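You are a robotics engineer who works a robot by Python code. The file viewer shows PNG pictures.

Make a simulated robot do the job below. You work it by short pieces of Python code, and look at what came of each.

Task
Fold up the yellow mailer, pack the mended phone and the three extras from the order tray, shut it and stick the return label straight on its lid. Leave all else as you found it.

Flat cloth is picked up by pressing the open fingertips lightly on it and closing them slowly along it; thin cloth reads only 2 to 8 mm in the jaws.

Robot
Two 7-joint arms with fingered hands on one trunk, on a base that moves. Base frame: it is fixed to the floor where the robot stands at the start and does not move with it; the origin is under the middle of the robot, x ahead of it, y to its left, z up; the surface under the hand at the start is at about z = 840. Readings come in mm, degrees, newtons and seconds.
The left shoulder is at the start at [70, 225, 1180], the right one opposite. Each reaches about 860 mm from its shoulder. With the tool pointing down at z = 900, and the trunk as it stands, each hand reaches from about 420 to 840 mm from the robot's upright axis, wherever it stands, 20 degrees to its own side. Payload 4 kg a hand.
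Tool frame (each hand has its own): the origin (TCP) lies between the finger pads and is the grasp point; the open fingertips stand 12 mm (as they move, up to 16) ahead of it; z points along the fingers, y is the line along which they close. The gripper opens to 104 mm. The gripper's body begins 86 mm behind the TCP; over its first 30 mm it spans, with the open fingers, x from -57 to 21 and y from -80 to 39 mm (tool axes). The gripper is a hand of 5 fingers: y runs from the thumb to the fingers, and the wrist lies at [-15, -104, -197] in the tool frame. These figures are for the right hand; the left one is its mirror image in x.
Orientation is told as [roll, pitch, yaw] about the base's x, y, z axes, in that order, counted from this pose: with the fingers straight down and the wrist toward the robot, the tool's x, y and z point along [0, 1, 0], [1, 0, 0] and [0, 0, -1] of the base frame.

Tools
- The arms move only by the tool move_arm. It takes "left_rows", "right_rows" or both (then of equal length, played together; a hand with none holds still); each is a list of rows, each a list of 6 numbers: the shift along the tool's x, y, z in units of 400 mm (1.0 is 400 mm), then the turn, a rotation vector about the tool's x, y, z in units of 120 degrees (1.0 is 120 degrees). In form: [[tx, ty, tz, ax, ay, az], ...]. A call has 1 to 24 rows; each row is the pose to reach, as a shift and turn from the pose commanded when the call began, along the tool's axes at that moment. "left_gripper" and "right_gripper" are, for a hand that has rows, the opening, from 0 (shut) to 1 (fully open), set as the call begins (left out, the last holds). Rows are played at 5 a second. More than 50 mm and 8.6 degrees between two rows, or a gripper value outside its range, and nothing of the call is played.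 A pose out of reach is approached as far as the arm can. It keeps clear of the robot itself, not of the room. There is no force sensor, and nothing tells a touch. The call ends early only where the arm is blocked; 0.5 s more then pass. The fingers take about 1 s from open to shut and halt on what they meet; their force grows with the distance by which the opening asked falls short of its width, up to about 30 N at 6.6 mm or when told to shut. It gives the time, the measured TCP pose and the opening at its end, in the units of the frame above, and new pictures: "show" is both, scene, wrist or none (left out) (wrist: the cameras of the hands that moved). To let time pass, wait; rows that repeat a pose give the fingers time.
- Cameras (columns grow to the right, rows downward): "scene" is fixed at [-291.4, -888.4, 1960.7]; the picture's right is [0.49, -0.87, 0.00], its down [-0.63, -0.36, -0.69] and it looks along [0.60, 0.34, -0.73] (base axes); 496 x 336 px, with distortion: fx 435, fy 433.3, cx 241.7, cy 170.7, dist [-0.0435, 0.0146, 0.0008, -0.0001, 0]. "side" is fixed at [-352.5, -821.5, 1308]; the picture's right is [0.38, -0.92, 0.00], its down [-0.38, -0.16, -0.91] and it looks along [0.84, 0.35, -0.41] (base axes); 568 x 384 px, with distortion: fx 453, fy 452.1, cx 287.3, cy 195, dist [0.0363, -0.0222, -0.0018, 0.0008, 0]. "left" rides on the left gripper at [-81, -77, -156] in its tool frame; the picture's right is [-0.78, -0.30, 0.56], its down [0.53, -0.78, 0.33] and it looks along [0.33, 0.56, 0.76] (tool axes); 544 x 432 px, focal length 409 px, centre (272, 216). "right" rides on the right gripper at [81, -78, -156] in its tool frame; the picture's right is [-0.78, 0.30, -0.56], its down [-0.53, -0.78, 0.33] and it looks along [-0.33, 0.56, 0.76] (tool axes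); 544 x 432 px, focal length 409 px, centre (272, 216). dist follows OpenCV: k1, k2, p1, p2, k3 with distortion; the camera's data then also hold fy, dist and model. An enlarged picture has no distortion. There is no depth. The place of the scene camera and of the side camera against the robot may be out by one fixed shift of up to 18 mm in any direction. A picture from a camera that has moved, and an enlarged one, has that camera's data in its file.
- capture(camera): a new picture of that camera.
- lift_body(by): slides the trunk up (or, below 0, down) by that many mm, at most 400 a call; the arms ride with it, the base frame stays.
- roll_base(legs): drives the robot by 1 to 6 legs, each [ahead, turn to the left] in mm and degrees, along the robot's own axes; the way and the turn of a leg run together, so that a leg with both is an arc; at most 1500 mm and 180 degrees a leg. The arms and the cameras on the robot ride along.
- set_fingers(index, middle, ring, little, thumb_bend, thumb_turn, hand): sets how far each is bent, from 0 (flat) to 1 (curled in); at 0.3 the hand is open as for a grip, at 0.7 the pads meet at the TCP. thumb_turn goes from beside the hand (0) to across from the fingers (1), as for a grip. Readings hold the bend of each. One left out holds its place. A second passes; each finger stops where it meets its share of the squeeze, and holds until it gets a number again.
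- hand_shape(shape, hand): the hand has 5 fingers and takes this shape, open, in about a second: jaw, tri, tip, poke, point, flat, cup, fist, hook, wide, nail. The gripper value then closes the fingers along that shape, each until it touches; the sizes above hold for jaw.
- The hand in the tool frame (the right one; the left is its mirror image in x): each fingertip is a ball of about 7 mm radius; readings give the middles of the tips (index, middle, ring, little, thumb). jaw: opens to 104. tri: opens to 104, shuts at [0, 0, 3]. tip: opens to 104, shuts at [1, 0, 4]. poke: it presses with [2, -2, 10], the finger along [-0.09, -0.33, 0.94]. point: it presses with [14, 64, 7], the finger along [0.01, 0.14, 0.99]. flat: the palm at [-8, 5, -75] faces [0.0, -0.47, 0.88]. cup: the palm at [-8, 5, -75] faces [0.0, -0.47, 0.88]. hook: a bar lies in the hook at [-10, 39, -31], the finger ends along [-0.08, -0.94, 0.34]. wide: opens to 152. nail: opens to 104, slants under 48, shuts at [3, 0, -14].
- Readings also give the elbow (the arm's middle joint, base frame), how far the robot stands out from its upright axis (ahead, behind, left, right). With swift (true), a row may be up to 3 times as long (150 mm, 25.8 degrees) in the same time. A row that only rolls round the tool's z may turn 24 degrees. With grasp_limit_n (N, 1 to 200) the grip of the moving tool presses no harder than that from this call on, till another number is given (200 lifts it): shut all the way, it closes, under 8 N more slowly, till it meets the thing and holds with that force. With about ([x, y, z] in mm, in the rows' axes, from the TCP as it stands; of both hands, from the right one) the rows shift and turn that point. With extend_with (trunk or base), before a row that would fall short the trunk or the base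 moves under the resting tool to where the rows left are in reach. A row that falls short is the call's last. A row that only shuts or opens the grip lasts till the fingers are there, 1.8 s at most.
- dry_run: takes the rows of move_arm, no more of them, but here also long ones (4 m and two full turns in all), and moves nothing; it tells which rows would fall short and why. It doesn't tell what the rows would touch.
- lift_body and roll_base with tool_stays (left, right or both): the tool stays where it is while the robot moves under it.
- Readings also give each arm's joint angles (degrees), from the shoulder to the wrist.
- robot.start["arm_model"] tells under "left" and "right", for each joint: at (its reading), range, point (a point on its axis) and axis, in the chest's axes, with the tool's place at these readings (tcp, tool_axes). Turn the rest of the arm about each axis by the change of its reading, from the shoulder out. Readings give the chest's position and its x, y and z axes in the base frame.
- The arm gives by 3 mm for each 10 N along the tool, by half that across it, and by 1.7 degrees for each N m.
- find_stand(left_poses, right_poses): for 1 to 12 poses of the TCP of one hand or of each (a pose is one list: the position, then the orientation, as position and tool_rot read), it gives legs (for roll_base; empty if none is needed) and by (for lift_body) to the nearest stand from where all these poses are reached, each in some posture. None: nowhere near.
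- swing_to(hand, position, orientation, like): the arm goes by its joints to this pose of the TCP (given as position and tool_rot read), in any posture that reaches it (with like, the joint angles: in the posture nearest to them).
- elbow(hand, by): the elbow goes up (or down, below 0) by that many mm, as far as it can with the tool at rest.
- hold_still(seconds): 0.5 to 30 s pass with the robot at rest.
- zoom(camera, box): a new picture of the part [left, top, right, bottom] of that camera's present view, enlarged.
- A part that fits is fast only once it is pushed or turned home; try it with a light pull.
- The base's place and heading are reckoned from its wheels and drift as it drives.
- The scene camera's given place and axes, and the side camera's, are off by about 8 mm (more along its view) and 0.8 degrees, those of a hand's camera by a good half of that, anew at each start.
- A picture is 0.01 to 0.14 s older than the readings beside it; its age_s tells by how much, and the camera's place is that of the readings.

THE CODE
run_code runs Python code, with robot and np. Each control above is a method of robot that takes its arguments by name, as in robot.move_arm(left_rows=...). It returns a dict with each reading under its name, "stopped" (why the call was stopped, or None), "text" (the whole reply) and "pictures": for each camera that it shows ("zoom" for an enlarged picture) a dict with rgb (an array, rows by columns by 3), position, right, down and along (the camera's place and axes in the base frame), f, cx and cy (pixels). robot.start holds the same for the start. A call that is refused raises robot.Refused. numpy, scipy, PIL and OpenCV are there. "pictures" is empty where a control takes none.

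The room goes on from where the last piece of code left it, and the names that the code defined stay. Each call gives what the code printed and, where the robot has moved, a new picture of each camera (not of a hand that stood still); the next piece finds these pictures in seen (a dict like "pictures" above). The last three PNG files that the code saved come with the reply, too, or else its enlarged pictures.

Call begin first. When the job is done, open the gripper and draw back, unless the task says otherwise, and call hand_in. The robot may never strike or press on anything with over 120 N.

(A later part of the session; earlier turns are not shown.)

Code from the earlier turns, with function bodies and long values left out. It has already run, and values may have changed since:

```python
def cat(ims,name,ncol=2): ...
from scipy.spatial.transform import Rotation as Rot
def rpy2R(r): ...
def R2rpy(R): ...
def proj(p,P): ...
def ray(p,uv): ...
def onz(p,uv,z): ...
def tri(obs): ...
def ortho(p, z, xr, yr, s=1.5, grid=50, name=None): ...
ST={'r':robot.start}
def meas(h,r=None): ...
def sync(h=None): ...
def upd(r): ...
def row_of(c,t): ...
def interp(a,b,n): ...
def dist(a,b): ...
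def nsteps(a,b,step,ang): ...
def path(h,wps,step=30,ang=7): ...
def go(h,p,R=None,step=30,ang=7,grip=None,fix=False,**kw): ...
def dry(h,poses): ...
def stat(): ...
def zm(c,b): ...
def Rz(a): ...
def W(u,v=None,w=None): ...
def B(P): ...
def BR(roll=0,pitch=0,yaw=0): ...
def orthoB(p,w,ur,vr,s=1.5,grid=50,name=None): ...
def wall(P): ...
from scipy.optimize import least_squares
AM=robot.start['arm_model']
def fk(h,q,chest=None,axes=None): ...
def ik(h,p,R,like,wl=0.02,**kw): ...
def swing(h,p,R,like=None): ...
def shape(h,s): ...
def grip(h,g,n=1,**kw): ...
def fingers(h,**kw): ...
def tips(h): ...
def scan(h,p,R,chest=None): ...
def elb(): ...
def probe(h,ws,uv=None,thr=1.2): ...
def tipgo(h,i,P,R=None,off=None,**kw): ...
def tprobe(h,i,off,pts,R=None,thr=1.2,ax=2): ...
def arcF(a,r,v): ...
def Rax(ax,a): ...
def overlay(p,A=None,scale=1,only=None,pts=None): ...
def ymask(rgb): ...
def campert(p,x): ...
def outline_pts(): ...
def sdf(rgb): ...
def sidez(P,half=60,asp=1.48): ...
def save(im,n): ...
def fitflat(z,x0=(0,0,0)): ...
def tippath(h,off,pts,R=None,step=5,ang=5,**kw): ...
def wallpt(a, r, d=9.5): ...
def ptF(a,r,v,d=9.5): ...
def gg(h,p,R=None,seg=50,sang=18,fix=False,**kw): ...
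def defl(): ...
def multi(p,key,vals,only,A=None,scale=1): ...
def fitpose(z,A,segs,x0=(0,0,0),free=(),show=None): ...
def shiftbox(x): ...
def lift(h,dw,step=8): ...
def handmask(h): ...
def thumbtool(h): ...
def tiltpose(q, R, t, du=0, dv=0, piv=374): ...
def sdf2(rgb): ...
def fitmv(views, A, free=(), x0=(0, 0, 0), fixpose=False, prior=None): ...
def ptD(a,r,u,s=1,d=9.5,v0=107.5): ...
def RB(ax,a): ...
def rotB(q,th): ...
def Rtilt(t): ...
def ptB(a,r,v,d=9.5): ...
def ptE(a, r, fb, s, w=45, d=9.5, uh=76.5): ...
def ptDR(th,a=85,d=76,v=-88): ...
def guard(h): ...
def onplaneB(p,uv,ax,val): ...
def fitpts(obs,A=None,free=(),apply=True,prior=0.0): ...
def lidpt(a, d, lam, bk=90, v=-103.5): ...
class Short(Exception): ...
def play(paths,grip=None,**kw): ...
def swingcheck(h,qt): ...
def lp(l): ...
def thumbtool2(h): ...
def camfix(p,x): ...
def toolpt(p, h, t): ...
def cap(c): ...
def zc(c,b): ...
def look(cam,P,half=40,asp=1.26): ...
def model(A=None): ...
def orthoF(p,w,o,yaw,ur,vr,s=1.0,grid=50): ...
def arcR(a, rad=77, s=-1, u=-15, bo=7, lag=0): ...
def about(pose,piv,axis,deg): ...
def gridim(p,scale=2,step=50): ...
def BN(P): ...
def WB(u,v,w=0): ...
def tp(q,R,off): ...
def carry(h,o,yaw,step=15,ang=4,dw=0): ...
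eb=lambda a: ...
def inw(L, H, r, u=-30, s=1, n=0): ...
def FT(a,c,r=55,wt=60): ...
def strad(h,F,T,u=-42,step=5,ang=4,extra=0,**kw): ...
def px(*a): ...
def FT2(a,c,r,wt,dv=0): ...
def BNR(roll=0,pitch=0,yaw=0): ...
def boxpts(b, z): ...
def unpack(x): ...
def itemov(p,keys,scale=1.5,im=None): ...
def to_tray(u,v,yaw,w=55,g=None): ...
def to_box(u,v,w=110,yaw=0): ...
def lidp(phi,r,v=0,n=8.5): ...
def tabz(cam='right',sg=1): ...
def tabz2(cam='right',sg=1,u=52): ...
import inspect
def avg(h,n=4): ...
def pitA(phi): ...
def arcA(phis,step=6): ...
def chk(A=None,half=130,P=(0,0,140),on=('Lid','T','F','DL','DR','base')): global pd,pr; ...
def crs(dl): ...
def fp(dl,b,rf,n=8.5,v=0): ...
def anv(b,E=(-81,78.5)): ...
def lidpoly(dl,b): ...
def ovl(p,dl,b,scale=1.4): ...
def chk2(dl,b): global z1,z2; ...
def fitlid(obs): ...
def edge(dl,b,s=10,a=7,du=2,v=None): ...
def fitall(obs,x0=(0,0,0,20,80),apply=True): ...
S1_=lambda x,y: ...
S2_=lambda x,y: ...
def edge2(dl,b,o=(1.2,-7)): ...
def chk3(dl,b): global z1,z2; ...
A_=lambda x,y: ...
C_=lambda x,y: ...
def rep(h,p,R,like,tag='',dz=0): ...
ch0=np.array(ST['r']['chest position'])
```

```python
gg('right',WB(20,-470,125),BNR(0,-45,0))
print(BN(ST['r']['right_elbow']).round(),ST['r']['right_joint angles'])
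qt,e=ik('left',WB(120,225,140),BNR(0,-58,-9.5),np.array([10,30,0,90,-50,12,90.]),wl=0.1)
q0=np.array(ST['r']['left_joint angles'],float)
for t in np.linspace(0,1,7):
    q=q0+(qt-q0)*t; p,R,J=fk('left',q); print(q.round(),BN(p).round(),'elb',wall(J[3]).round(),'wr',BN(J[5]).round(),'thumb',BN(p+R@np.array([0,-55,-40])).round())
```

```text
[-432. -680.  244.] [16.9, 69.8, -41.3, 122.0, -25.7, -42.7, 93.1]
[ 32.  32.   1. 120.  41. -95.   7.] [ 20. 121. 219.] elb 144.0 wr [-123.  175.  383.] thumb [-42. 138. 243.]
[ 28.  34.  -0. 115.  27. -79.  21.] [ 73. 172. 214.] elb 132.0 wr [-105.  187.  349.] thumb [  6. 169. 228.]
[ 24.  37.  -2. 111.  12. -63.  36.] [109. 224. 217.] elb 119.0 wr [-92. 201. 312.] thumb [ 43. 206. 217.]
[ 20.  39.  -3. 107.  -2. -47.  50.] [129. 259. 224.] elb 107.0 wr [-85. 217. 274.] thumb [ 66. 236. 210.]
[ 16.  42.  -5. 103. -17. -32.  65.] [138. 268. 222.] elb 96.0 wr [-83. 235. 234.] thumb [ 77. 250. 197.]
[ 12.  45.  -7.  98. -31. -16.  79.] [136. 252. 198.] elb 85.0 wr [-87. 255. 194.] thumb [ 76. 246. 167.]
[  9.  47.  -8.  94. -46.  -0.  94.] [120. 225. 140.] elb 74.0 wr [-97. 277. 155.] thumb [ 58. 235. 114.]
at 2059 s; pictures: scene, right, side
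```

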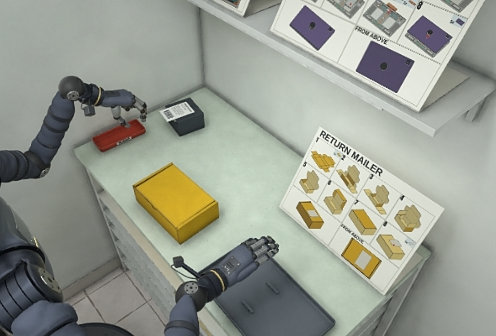

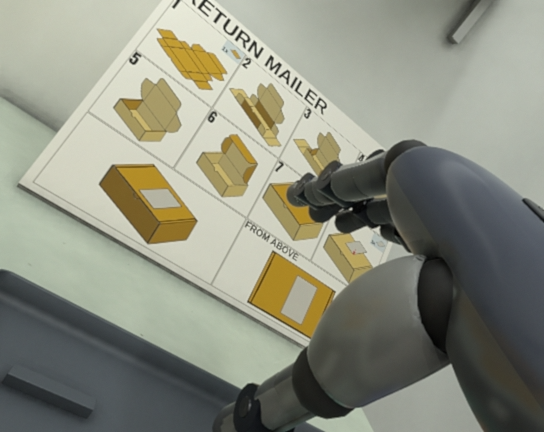

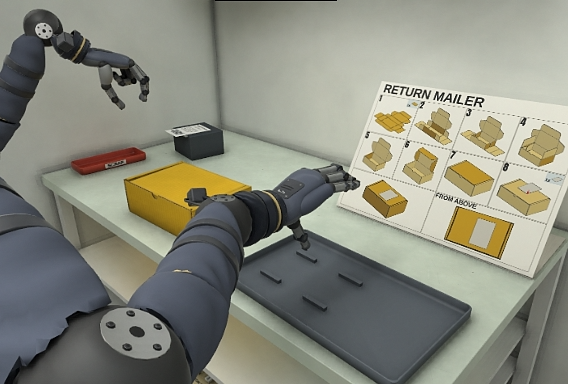

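```python
def ik_e(h,p,R,like,ev):
    lo,hi=np.array(AM[h]['range']).T
    def f(q):
        a,b,J=fk(h,q)
        return np.r_[a-p,3*Rot.from_matrix(b@R.T).as_rotvec(degrees=True),0.2*(BN(J[3])[1]-ev),0.002*(q-like)]
    s=least_squares(f,like,bounds=(lo+1,hi-1)); return s.x,np.linalg.norm(s.fun[:6])
for P in [(130,250,130),(160,260,80),(205,253,71)]:
    q,e=ik_e('left',WB(*P),BNR(0,-60,-9.5),np.array([15,25,10,80,-80,30,110.]),235); J=fk('left',q)[2]; print(P,q.round(),round(e,1),BN(J[3]).round())
Pp=WB(130,250,130); Rp=BNR(0,-60,-9.5)
qt,e=ik_e('left',Pp,Rp,np.array([15,25,10,80,-80,30,110.]),245)
for t in np.linspace(0,1,7):
    q=q0+(qt-q0)*t; p,R,J=fk('left',q); print(q.round(),BN(p).round(),'elb',wall(J[3]).round(),'wr',BN(J[5]).round(),'cam',BN(p+R@np.array([-81,-77,-156])).round(),'lit',BN(p+R@np.array([58,40,-50])).round())
```

```text
(130, 250, 130) [ 11.  29.  12.  87. -80.  21. 110.] 0.0 [-386.  235.   83.]
(160, 260, 80) [ 17.  29.   6.  71. -52.  23.  80.] 0.0 [-358.  235.   92.]
(205, 253, 71) [ 27.  30.  -4.  58. -35.  23.  64.] 0.0 [-313.  235.  114.]
[ 32.  32.   1. 120.  41. -95.   7.] [ 20. 121. 219.] elb 144.0 wr [-123.  175.  383.] cam [-112.   73.  350.] lit [ 60. 171. 277.]
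[ 28.  31.   3. 114.  21. -76.  24.] [ 88. 191. 232.] elb 144.0 wr [-102.  195.  350.] cam [-44. 105. 342.] lit [ 88. 259. 287.]
[ 25.  31.   4. 109.   2. -57.  41.] [124. 264. 254.] elb 144.0 wr [-87. 216. 313.] cam [ -7. 145. 329.] lit [ 91. 329. 300.]
[ 21.  31.   5. 103. -18. -38.  58.] [135. 308. 275.] elb 144.0 wr [-77. 237. 272.] cam [  3. 172. 306.] lit [ 84. 366. 314.]
[ 18.  31.   7.  98. -38. -19.  75.] [139. 310. 274.] elb 144.0 wr [-74. 259. 229.] cam [ -5. 184. 265.] lit [ 87. 367. 313.]
[ 14.  31.   8.  92. -57.  -0.  92.] [142. 281. 229.] elb 144.0 wr [-77. 280. 184.] cam [-24. 189. 206.] lit [102. 341. 276.]
[ 11.  31.  10.  87. -77.  19. 108.] [130. 250. 130.] elb 144.0 wr [-88. 302. 138.] cam [-55. 199. 141.] lit [117. 311. 190.]
at 2059 s; pictures: none, as the robot has not moved
```

```python
for P,pit,yaw,ev in [((90,110,140),-62,-32,235),((100,130,130),-62,-28,230)]:
    Pp=WB(*P); Rp=BNR(0,pit,yaw)
    qt,e=ik_e('left',Pp,Rp,np.array([10,25,10,85,-80,30,110.]),ev); print('err',e)
    for t in np.linspace(0,1,7):
        q=q0+(qt-q0)*t; p,R,J=fk('left',q); print(q.round(),BN(p).round(),'elb',wall(J[3]).round(),'wr',BN(J[5]).round(),'cam',BN(p+R@np.array([-81,-77,-156])).round(),'lit',BN(p+R@np.array([58,40,-50])).round())
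```

```text
err 7.880165935328727e-05
[ 32.  32.   1. 120.  41. -95.   7.] [ 20. 121. 219.] elb 144.0 wr [-123.  175.  383.] cam [-112.   73.  350.] lit [ 60. 171. 277.]
[ 28.  31.   2. 116.  23. -74.  23.] [ 88. 171. 238.] elb 146.0 wr [-105.  186.  349.] cam [-52.  92. 342.] lit [ 91. 238. 292.]
[ 24.  31.   2. 111.   5. -53.  39.] [126. 220. 266.] elb 147.0 wr [-92. 197. 311.] cam [-23. 116. 330.] lit [ 98. 288. 311.]
[ 20.  30.   2. 107. -13. -32.  55.] [137. 238. 290.] elb 149.0 wr [-84. 208. 271.] cam [-20. 128. 307.] lit [ 95. 303. 328.]
[ 17.  30.   3. 103. -31. -11.  71.] [135. 214. 289.] elb 150.0 wr [-81. 219. 229.] cam [-35. 128. 265.] lit [ 95. 281. 327.]
[ 13.  30.   3.  99. -49.  10.  87.] [122. 161. 240.] elb 152.0 wr [-83. 230. 185.] cam [-63. 126. 207.] lit [101. 230. 288.]
[  9.  29.   3.  95. -67.  31. 103.] [ 90. 110. 140.] elb 154.0 wr [-91. 241. 140.] cam [-100.  133.  145.] lit [ 99. 173. 199.]
err 9.677349909747856e-05
[ 32.  32.   1. 120.  41. -95.   7.] [ 20. 121. 219.] elb 144.0 wr [-123.  175.  383.] cam [-112.   73.  350.] lit [ 60. 171. 277.]
[ 28.  31.   2. 115.  23. -74.  22.] [ 88. 173. 235.] elb 147.0 wr [-104.  187.  348.] cam [-51.  94. 341.] lit [ 91. 240. 290.]
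[ 24.  30.   2. 111.   5. -53.  38.] [127. 225. 259.] elb 149.0 wr [-90. 200. 309.] cam [-19. 120. 327.] lit [ 99. 293. 306.]
[ 20.  30.   3. 106. -13. -33.  54.] [139. 248. 281.] elb 151.0 wr [-81. 212. 268.] cam [-14. 134. 302.] lit [ 97. 312. 319.]
[ 17.  29.   3. 102. -31. -12.  69.] [139. 229. 277.] elb 154.0 wr [-78. 224. 223.] cam [-27. 135. 258.] lit [ 98. 294. 316.]
[ 13.  29.   4.  97. -49.   9.  85.] [130. 181. 229.] elb 156.0 wr [-81. 236. 177.] cam [-54. 134. 199.] lit [104. 248. 277.]
[  9.  28.   4.  92. -67.  29. 101.] [100. 130. 130.] elb 159.0 wr [-90. 248. 130.] cam [-92. 140. 135.] lit [105. 193. 189.]
at 2059 s; pictures: none, as the robot has not moved
```

```python
swing('left',Pp,Rp,like=qt)
stat(); print(elb())
RG=BNR(0,-60,-9.5)
la=Rz(-9.5)@np.array([1.,0,0]); LF=np.array([193,255,68.5])
def glab(d,dz=2.5,lat=0): 
    P=LF+la*d+np.array([-la[1],la[0],0])*lat+[0,0,dz]; return WB(*P)
for P,R in [(WB(125,190,110),BNR(0,-61,-20)),(WB(140,240,90),BNR(0,-60,-12)),(glab(-35),RG)]:
    go('left',P,R,step=15); print(ST['r']['left_joint angles'],BN(ST['r']['left_elbow']).round(),ST['r']['chest position'])
print(BN(tips('left')).round(1))
zs=sidez(WB(175,255,65),45); zl=cap('left'); zl2=look('left',WB(200,255,68),45); zc_=look('scene',WB(190,255,65),45)
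cat([gridim(zs,1.4),gridim(zl,1.25),gridim(zc_,1.6),gridim(zl2,1.25)],'a.png',2)
```

```text
left [584.7, -84.4, 969.6] [0.0, -62.1, -49.2] w 35.6 j [9.3, 39.5, -7.7, 92.1, -39.2, 19.6, 82.1] elb [172.6, 235.1, 951.7] err [0. 0. 0.]
right [295.1, -617.2, 965.4] [-0.1, -44.7, -21.0] w 97.9 j [16.7, 69.6, -41.1, 121.9, -25.6, -42.5, 93.0] elb [-201.5, -649.8, 1084.3] err [-0.1 -1.2  0.4]
base [-112.1, -111.9, -22.2] chest [-110.7, -116.1, 1202.7] t 2062.3
108
[11.0, 37.3, -3.4, 84.4, -41.5, 19.4, 80.8] [-388.  270.  108.] [-110.9, -116.5, 1200.7]
[12.3, 35.2, -0.2, 78.5, -41.4, 17.6, 77.2] [-382.  262.  100.] [-110.8, -116.5, 1200.7]
[16.5, 31.4, 2.1, 70.1, -41.6, 21.0, 72.3] [-360.  242.  100.] [-110.6, -116.8, 1200.7]
[[174.6 251.1  93. ]
 [176.4 267.6  93.2]
 [112.9 294.3  95.5]
 [108.3 305.8  97.5]
 [149.4 261.9  49.3]]
at 2066 s; pictures: scene, left, side, a.png
```

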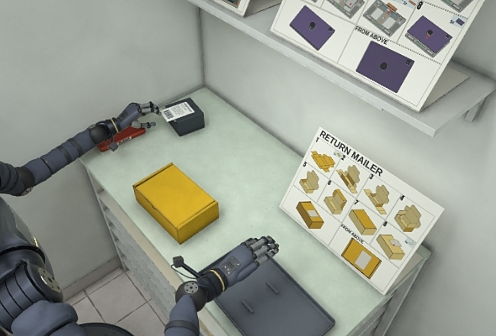

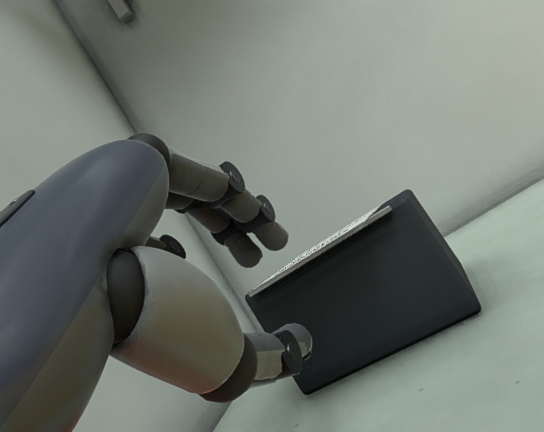

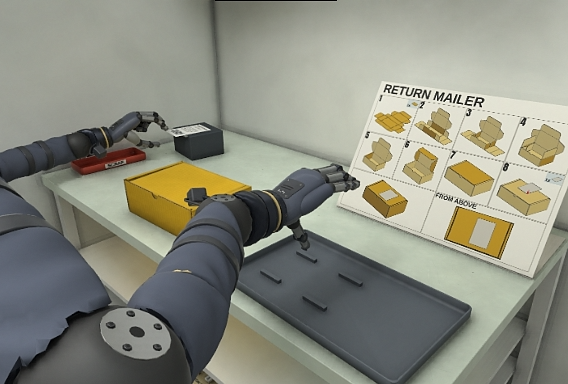

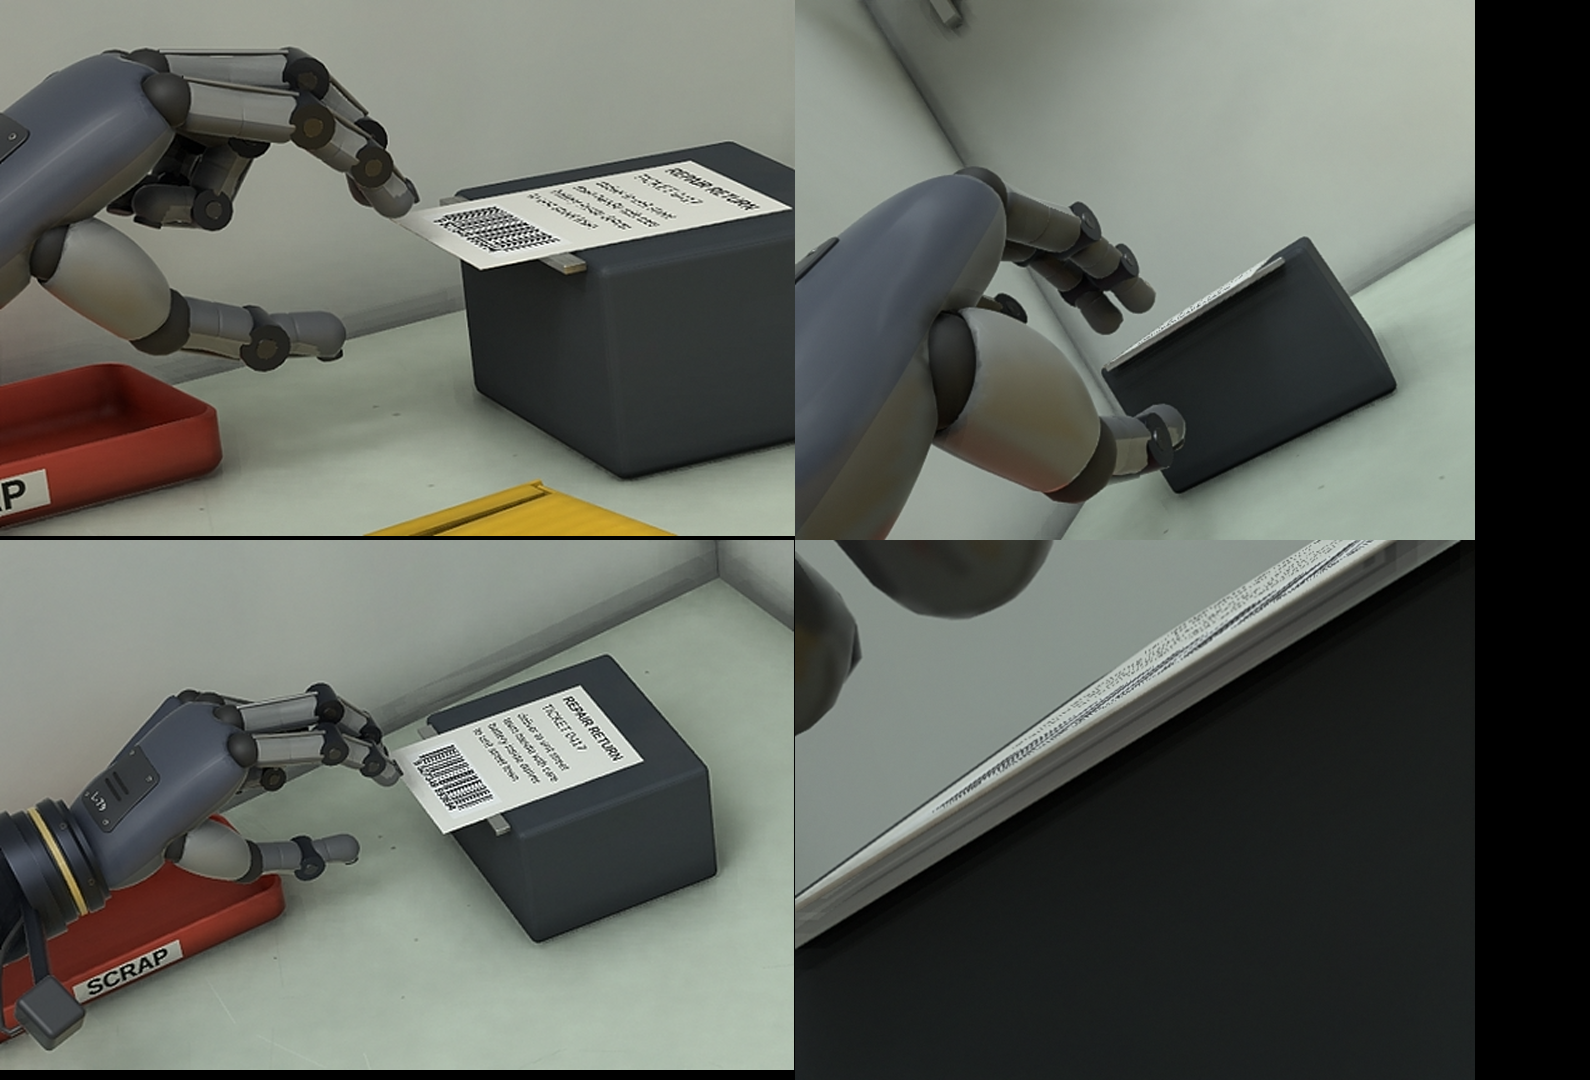

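```python
lb=np.array([-la[1],la[0],0])
def labpts(LF,la=la,L=115,Wd=77):
    lb=np.array([-la[1],la[0],0]); return [WB(*(LF+la*a+lb*b)) for a,b in [(0,Wd/2),(0,-Wd/2),(L,-Wd/2),(L,Wd/2)]]
pts=labpts(LF)+list(tips('left')[[0,1,4]])
zl3=look('left',WB(190,222,68),20); zl4=look('left',WB(200,290,68),22)
cat([overlay(zs,scale=1.4,only=['x'],pts=pts),overlay(zc_,scale=1.6,only=['x'],pts=pts),overlay(zl3,scale=1.25,only=['x'],pts=pts),overlay(zl4,scale=1.25,only=['x'],pts=pts)],'a.png',2)
print(BN(zl['position']).round(1))
```

```text
[-27.1 206.6  80.9]
at 2066 s; pictures: a.png
```

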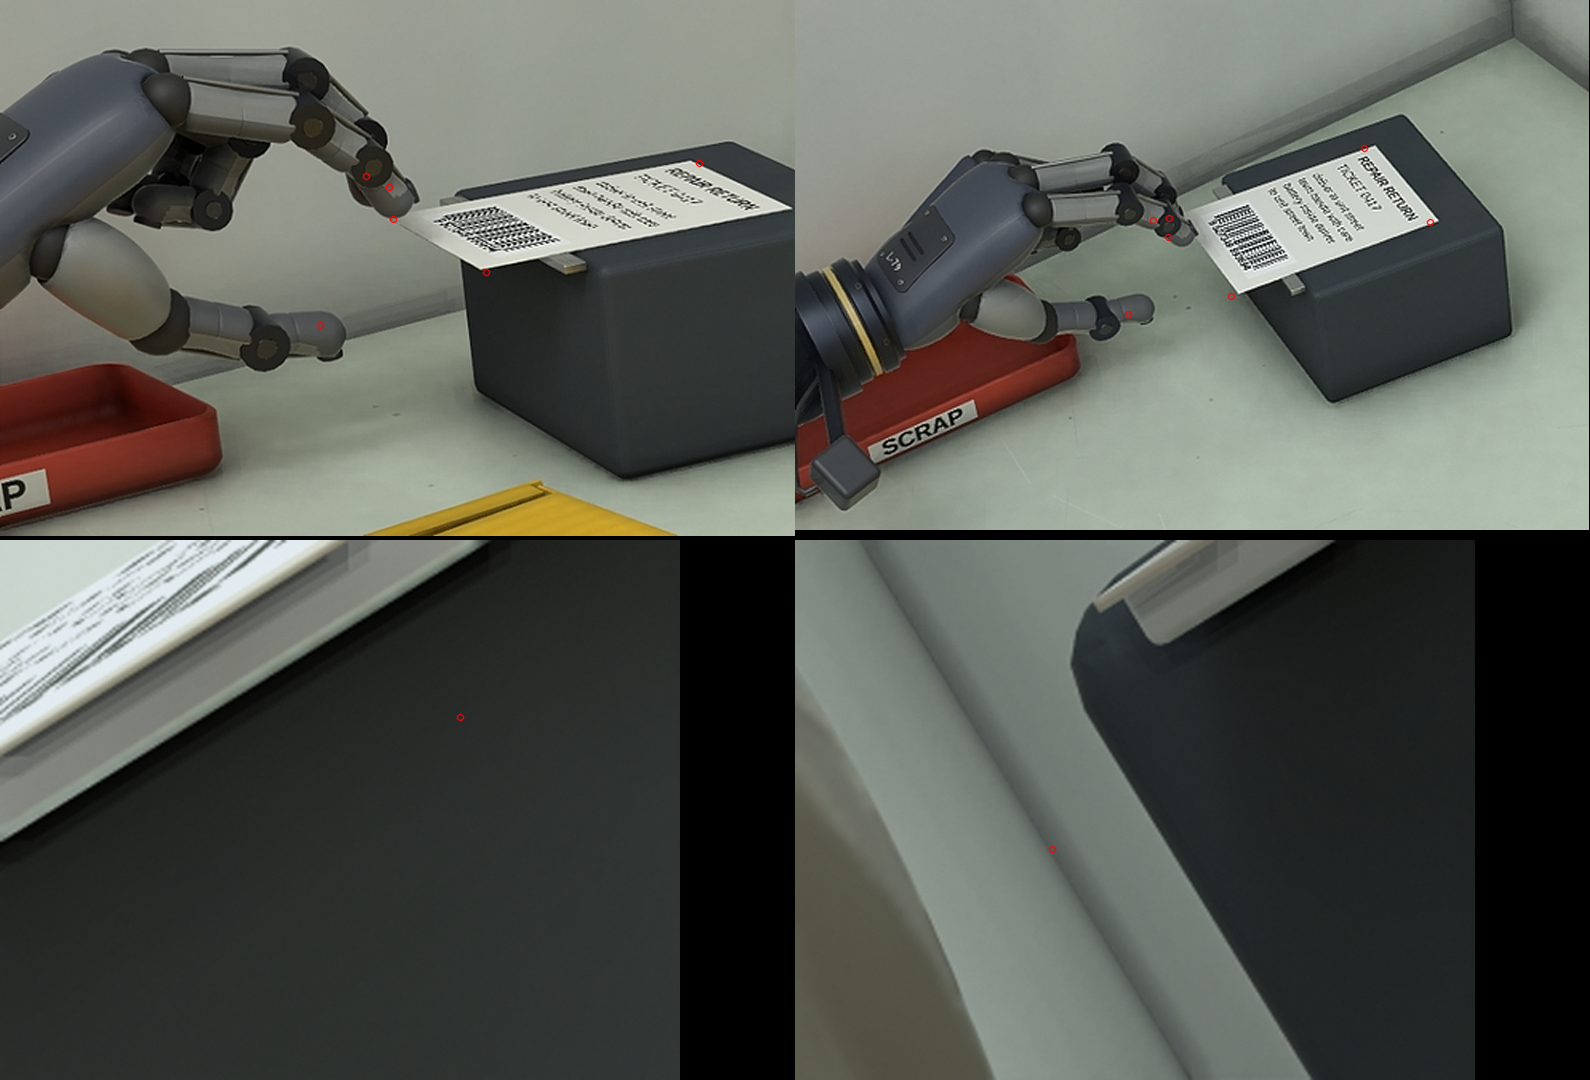

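```python
zl3=look('left',WB(182,212,76),20); zl4=look('left',WB(192,284,76),22); zs2=sidez(WB(190,250,72),24)
cat([gridim(zl3,1.25),gridim(zl4,1.25),overlay(zs2,scale=1.4,only=['x'],pts=list(tips('left')[[0,1,4]]))],'a.png',2)
```

```text
at 2066 s; pictures: a.png
```

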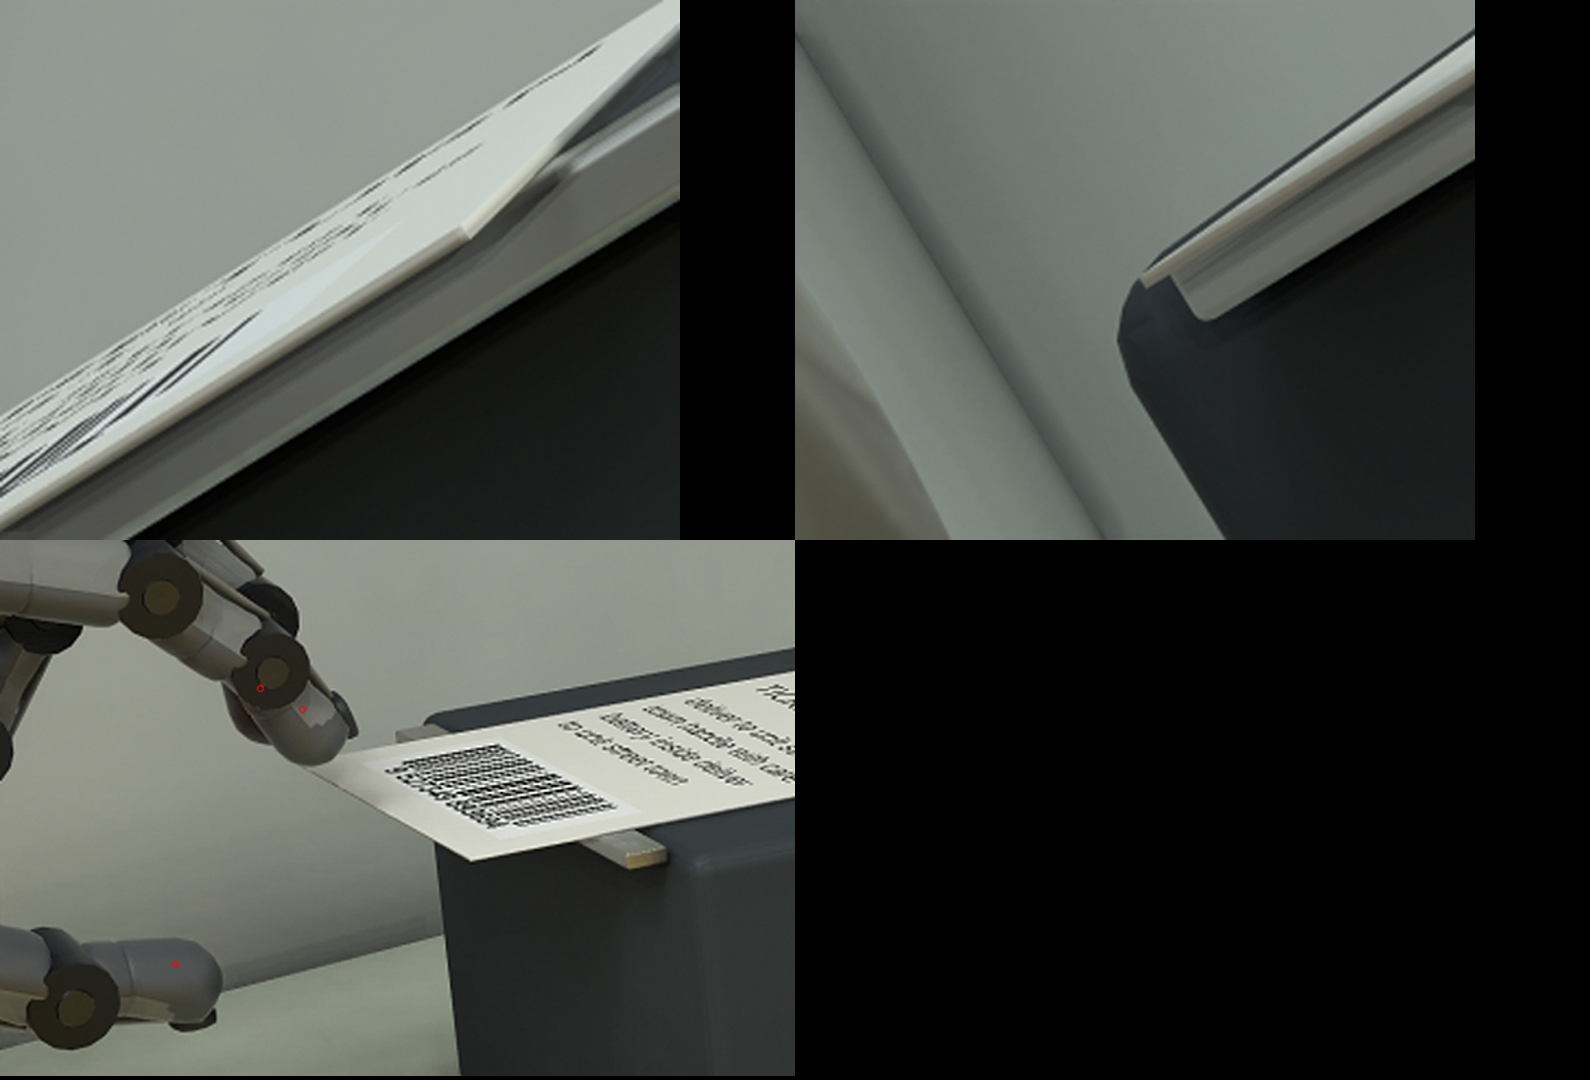

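```python
off=np.array([8.5,16])
out={}
for nm,zz,pl_,ps_ in [('FR',zl3,(463,228),(471,861-540)),('FL',zl4,(1143-795,275),(303,765-540))]:
    r=tri([(zz,np.array(pl_)/1.25),(zs2,(np.array(ps_)-off)/1.4)]); out[nm]=BN(r[0]); print(nm,BN(r[0]).round(1),np.round(r[1],1).tolist())
for z in [913,915]:
    print(z,[BN(onz(zs2,(np.array(c)-[0,540]-off)/1.4,z)).round(1).tolist() for c in [(303,765),(471,861),(595,838),(795,799)]])
d=out['FL']-out['FR']; print(np.linalg.norm(d),np.degrees(np.arctan2(-d[0],d[1])))
```

```text
FR [177.9 208.5  75.8] [[-8.9, -7.0], [0.4, 1.7]]
FL [190.8 283.4  75.7] [[-1.2, -1.1], [0.0, 0.3]]
913 [[195.8, 292.0, 73.0], [183.4, 217.7, 73.0], [206.4, 213.3, 73.0], [245.0, 207.1, 73.0]]
915 [[192.3, 285.9, 75.0], [179.9, 211.9, 75.0], [202.7, 207.6, 75.0], [241.2, 201.4, 75.0]]
75.98168173643674 -9.80152361297532
at 2066 s; pictures: none, as the robot has not moved
```

```python
la=Rz(-9.8)@np.array([1.,0,0]); LF=np.array([184.4,246,75.7]); RG=BNR(0,-60,-9.8)
go('left',glab(-20,2.3),RG,step=6)
go('left',glab(12.5,2.3),RG,step=5,fix=True)
grip('left',0.12,grasp_limit_n=6); upd(robot.hold_still(seconds=0.5))
print(BN(tips('left'))[[0,1,4]].round(1),BN(meas('left')[0]).round(1),BN(glab(12.5,2.3)).round(1))
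zs=sidez(WB(190,246,74),24); zl=look('left',WB(197,244,76),60)
cat([gridim(zs,1.4),gridim(zl,1.25)],'a.png',2)
```

```text
[[204.8 233.7  86.8]
 [208.4 251.3  85.8]
 [192.5 245.   63.4]] [197.  244.4  76.8] [196.7 243.9  78. ]
at 2072 s; pictures: scene, left, side, a.png
```

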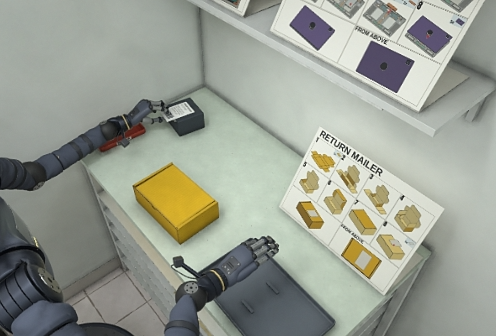

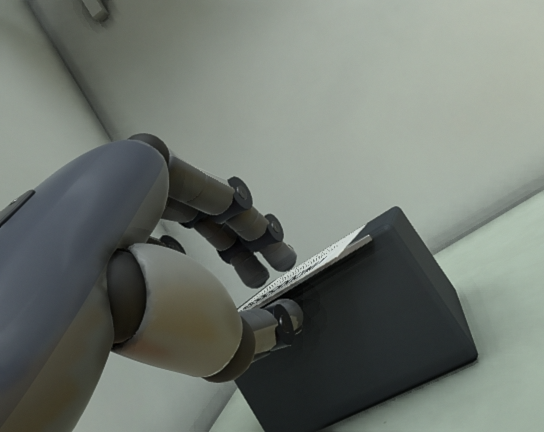

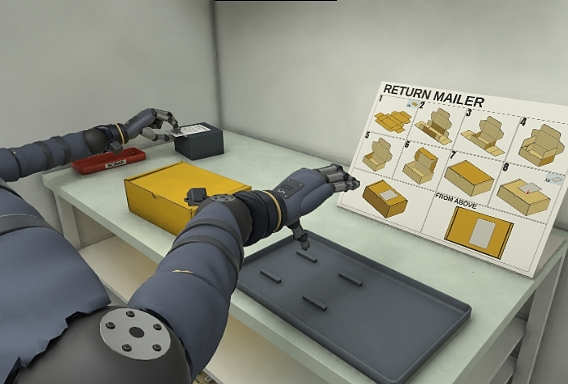

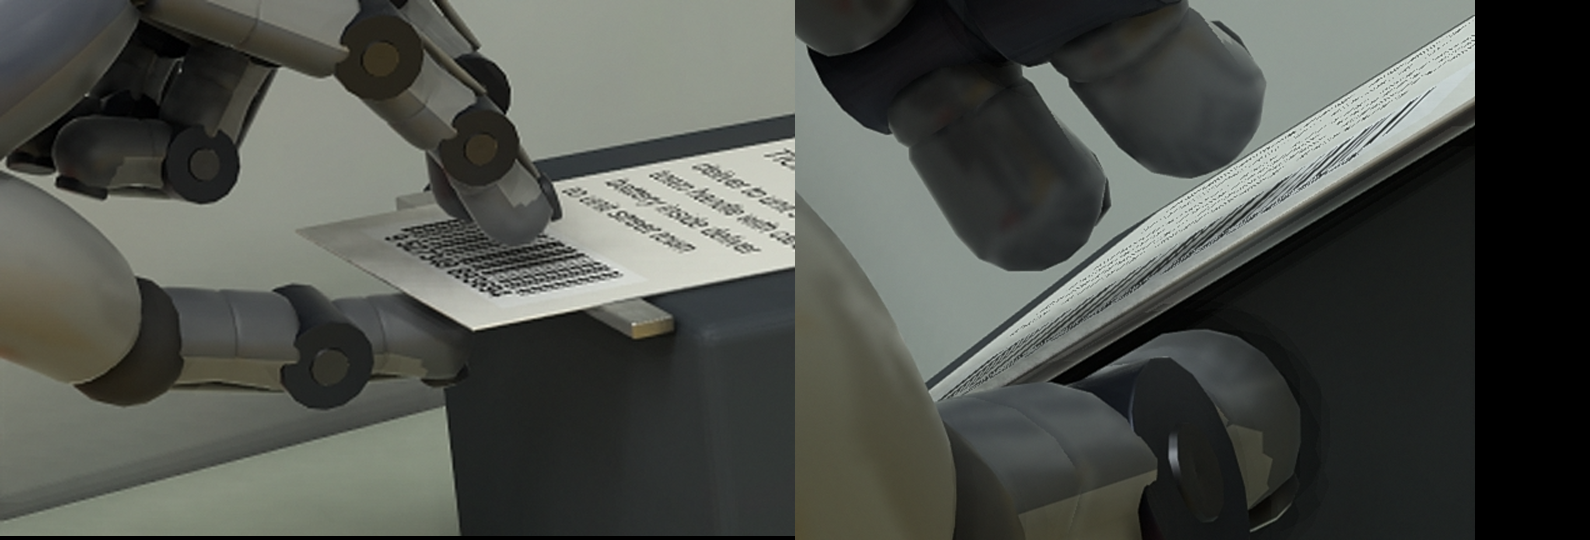

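```python
go('left',glab(13.5,3.5),RG,step=2)
grip('left',0.0,grasp_limit_n=6); upd(robot.hold_still(seconds=1))
print(BN(tips('left'))[[0,1,4]].round(1),np.round(ST['r']['left_fingertips'],1)[[0,1,4]]); stat()
zs=sidez(WB(220,242,74),32); zl=look('left',WB(197,244,76),70)
cat([gridim(zs,1.4),gridim(zl,1.25)],'a.png',2)
```

```text
[[202.5 234.   82.5]
 [205.8 251.7  83.4]
 [195.8 244.3  70.7]] [[-8.8  6.   4.2]
 [ 9.2  6.9  4. ]
 [ 0.3 -8.4  2.8]]
left [716.7, -13.2, 919.4] [-0.1, -60.0, -30.6] w 1.5 j [24.6, 29.1, -1.5, 62.6, -42.3, 21.5, 70.6] elb [227.0, 161.7, 948.0] err [-0.2  0.1  0.2]
right [295.0, -617.3, 965.5] [-0.1, -44.8, -21.0] w 97.9 j [16.8, 69.7, -41.1, 122.0, -25.4, -42.6, 92.9] elb [-201.5, -654.0, 1085.8] err [-0.2 -1.3  0.5]
base [-112.1, -111.9, -22.2] chest [-111.2, -116.7, 1200.7] t 2074.4
at 2074 s; pictures: scene, left, side, a.png
```

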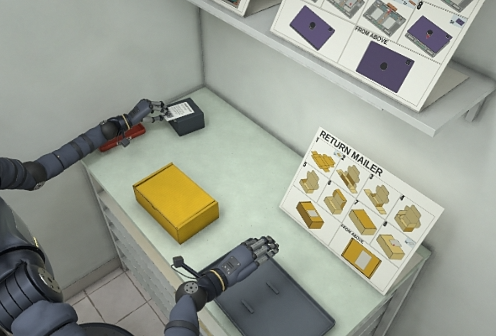

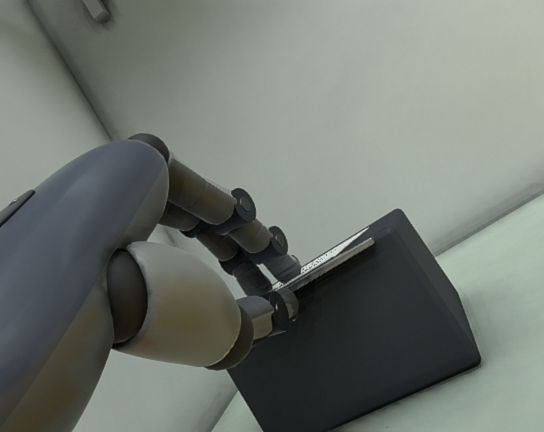

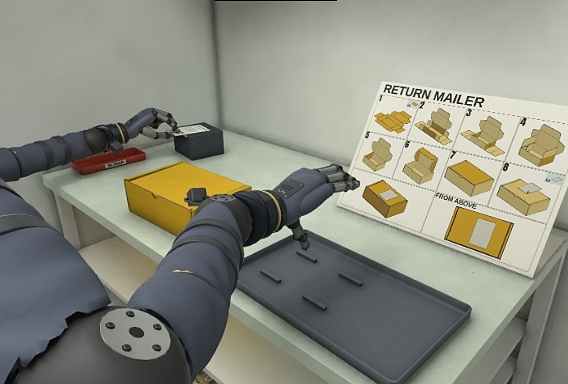

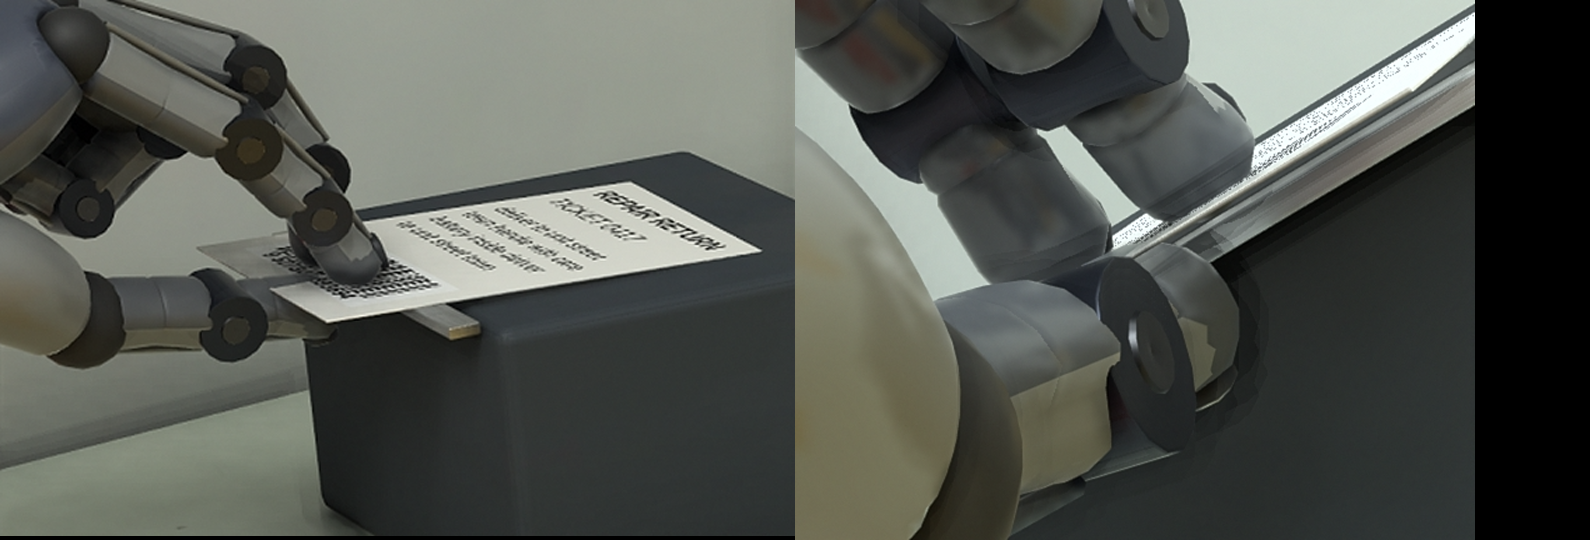

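```python
go('left',glab(12,15),RG,step=3)
zs=sidez(WB(225,242,80),34); zl=cap('left')
print(ST['r']['left_joint angles']); stat()
cat([gridim(zs,1.4),gridim(zl,1.25)],'a.png',2)
```

```text
[24.0, 30.9, -3.2, 65.4, -42.2, 19.1, 73.1]
left [715.2, -13.7, 931.0] [-0.1, -60.0, -30.5] w 1.2 j [24.0, 30.9, -3.2, 65.4, -42.2, 19.1, 73.1] elb [227.8, 172.4, 949.6] err [-0.4 -1.1  0.3]
right [295.0, -617.4, 965.4] [-0.1, -44.7, -21.0] w 97.9 j [16.8, 69.7, -41.1, 122.0, -25.4, -42.6, 92.9] elb [-201.5, -654.0, 1085.8] err [-0.2 -1.4  0.4]
base [-112.1, -111.9, -22.2] chest [-111.0, -116.8, 1200.6] t 2075.6
at 2076 s; pictures: scene, left, side, a.png
```

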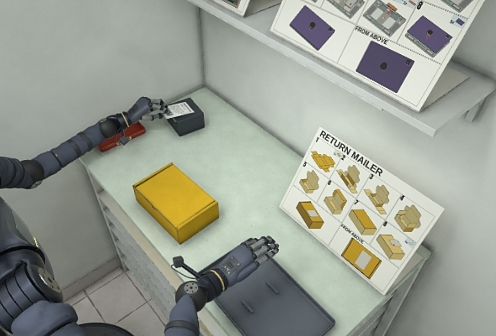

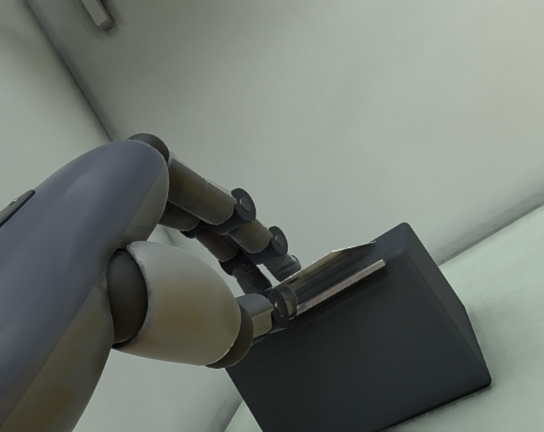

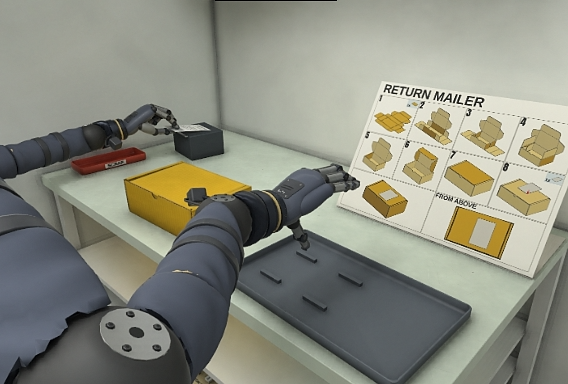

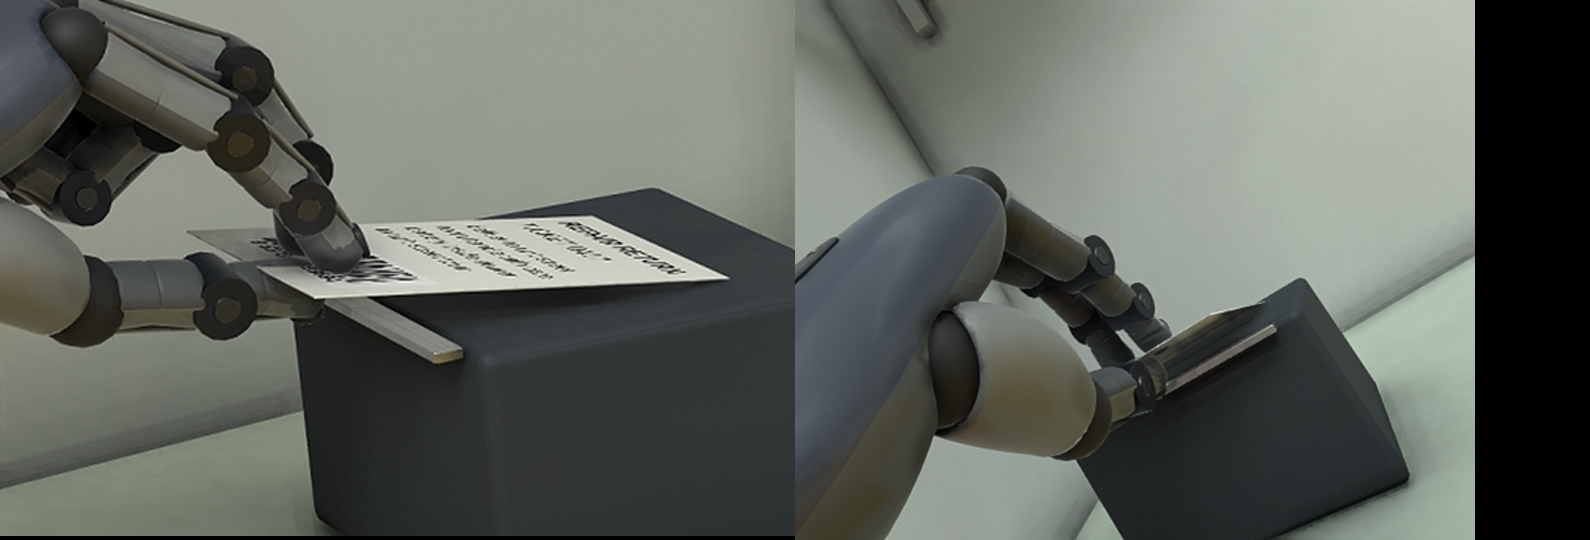

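```python
for d,dz,pit in [(15,30,-61),(18,45,-64),(18,60,-68),(15,85,-72)]:
    go('left',glab(d,dz),BNR(0,pit,-9.8),step=5,ang=2)
    print(ST['r']['left_joint angles'],BN(ST['r']['left_elbow']).round(),ST['r']['left_gripper opening'] if 'left_gripper opening' in ST['r'] else '')
stat()
zs=sidez(WB(235,242,125),40); zl=cap('left')
cat([gridim(zs,1.4),gridim(zl,1.25)],'a.png',2)
```

```text
[24.7, 31.6, -3.8, 66.4, -42.1, 18.3, 73.6] [-326.  243.  117.] 
[25.4, 29.6, -1.0, 66.0, -41.5, 20.4, 70.7] [-321.  236.  110.] 
[25.5, 27.0, 3.1, 65.8, -40.3, 23.7, 66.8] [-317.  223.  105.] 
[25.7, 25.2, 6.8, 67.6, -41.7, 25.7, 66.5] [-313.  214.  103.] 
left [718.7, -13.3, 1001.6] [0.6, -72.0, -31.0] w 1.7 j [25.7, 25.2, 6.8, 67.6, -41.7, 25.7, 66.5] elb [229.7, 141.4, 942.6] err [0.5 0.8 0.9]
right [295.1, -617.3, 965.4] [-0.1, -44.7, -21.0] w 97.9 j [16.8, 69.7, -41.1, 122.0, -25.6, -42.5, 93.0] elb [-200.5, -654.5, 1083.6] err [-0.1 -1.3  0.4]
base [-112.1, -111.9, -22.2] chest [-110.7, -116.8, 1201.3] t 2080.5
at 2080 s; pictures: scene, left, side, a.png
```

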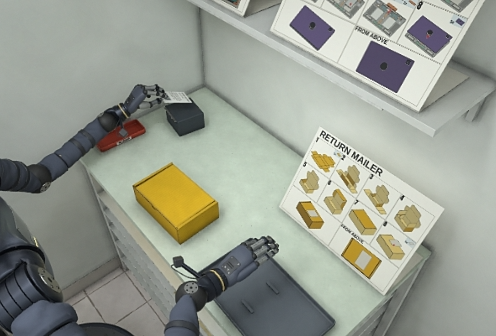

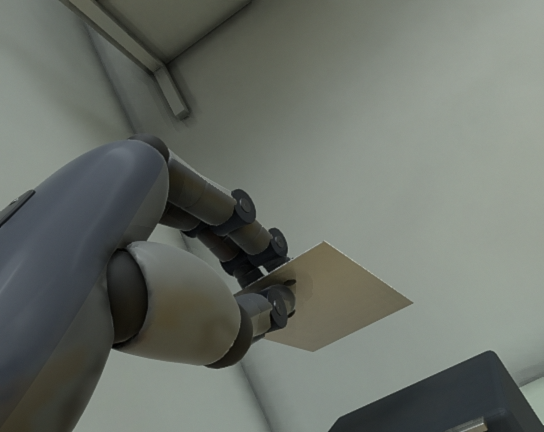

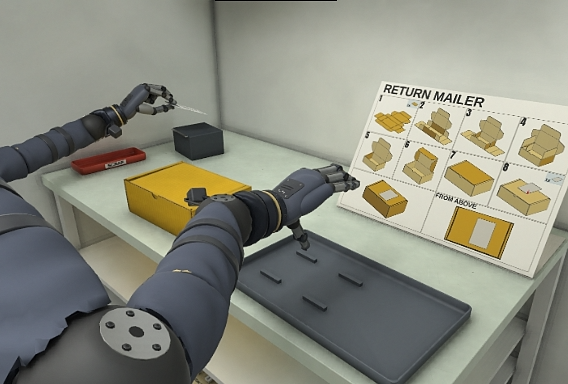

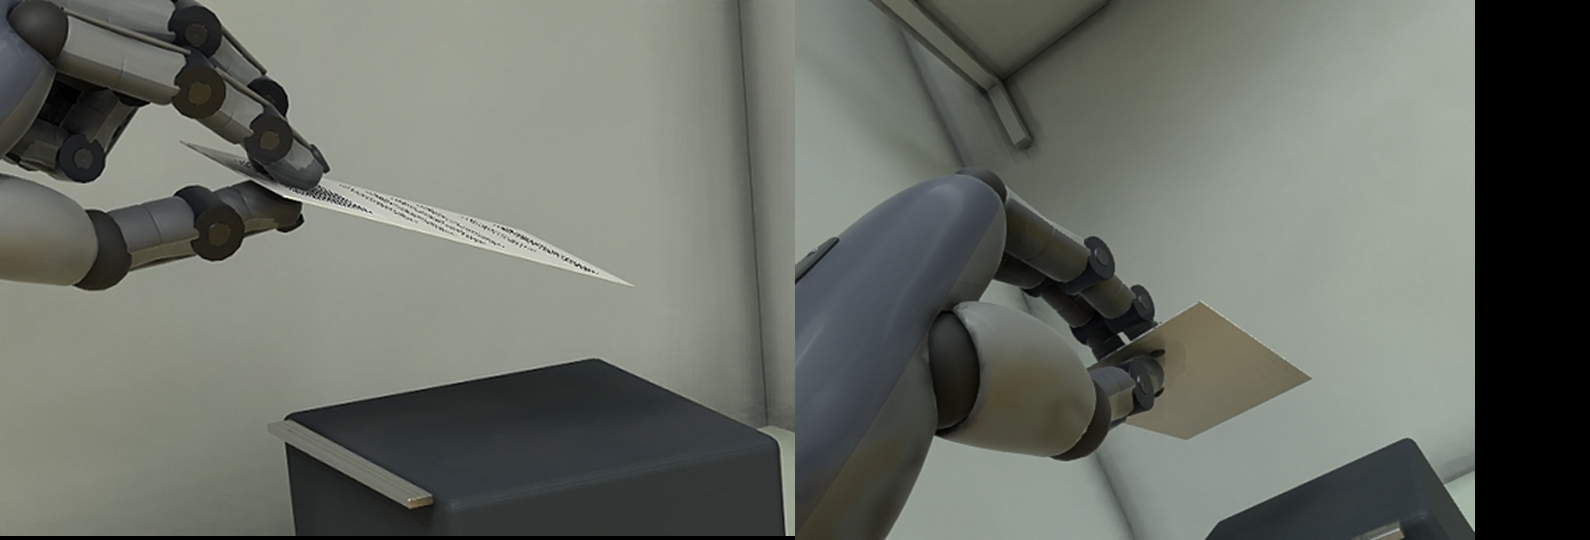

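```python
LW,LLn=76.0,114.0
def labcorn(x,L=None,Wd=None):
    L=L or LLn; Wd=Wd or LW
    R=Rot.from_rotvec(np.radians(x[3:6])).as_matrix()
    # tool frame: label along +z, width along x (FL=+x)
    return np.array([x[:3]+R@np.array(c) for c in [(Wd/2,0,0),(-Wd/2,0,0),(-Wd/2,0,L),(Wd/2,0,L)]])
def fitlab(obs,pose,freeL=False):
    p,R=pose
    def f(x):
        C=labcorn(x,L=x[6] if freeL else None); out=[]
        for pic,i,uv,wt in obs:
            Pw=p+R@C[i]; out.append(wt*(proj(pic,Pw)-np.array(uv))*((Pw-pic['position'])@pic['along'])/pic['f'])
        return np.concatenate(out+[[1e-3*(x[6]-114)]])
    s=least_squares(f,[0,0,-12,0,0,0,114]); print('lab',s.x.round(1),s.fun[:-1].reshape(-1,2).round(1).tolist()); return s.x
o2=np.array([8.5,16])*24/40
Lp=lambda x,y: np.array([x-795,y])/1.25
Sp=lambda x,y: (np.array([x,y])-o2)/1.4
XL=fitlab([(zl,1,Lp(1200,301),1),(zl,2,Lp(1311,379),1),(zl,3,Lp(1187,439),1),(zs,0,Sp(180,141),.7),(zs,1,Sp(284,197),.7),(zs,2,Sp(635,286),.7)],meas('left'),True)
print(labcorn(XL,XL[6]).round(1))
p,R=meas('left'); print(BN(p+labcorn(XL,XL[6])@R.T).round(1))
```

```text
lab [  0.2  -0.6 -13.1   3.5  -0.2   1.9 113.5] [[-0.3, -0.0], [0.6, -0.4], [-0.7, 0.3], [0.1, -0.0], [0.0, 0.3], [0.3, 0.1]]
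[[ 38.2   0.6 -12.9]
 [-37.8  -1.9 -13.2]
 [-38.   -8.9 100.1]
 [ 37.9  -6.3 100.4]]
[[193.7 284.  166.3]
 [180.2 209.3 163.7]
 [284.4 191.8 122.1]
 [297.9 266.6 124.7]]
at 2080 s; pictures: none, as the robot has not moved
```

```python
go('left',WB(150,235,175),BNR(0,-74,-9.8),step=15)
upd(robot.lift_body(by=70)); sync()
gg('right',WB(-30,-380,220),BNR(0,-20,15))
gg('right',W(-60,-135,190),BR(0,0,40))
stat()
pr=cap('right'); pd=sidez(W(0,0,50),110); pc=look('scene',W(0,0,50),60)
cat([ovl(pr,-1,90,1.5),ovl(pd,-1,90,1.43),ovl(pc,-1,90,1.6)],'a.png',2)
```

```text
left [671.2, -5.9, 1086.6] [-0.6, -74.0, -30.0] w 1.8 j [15.7, 26.1, 9.2, 81.8, -39.9, 21.4, 68.4] elb [184.9, 163.3, 992.5] err [ 0.4 -1.3  1.8]
right [305.4, -377.9, 1031.2] [0.1, 0.2, 20.5] w 97.9 j [59.9, 43.6, -62.7, 119.6, 57.7, -71.5, 26.5] elb [-7.3, -637.6, 1150.2] err [ 0.3 -0.1  1.2]
base [-112.1, -111.9, -22.2] chest [-110.9, -116.5, 1271.6] t 2088.3
at 2088 s; pictures: scene, right, left, side, a.png
```

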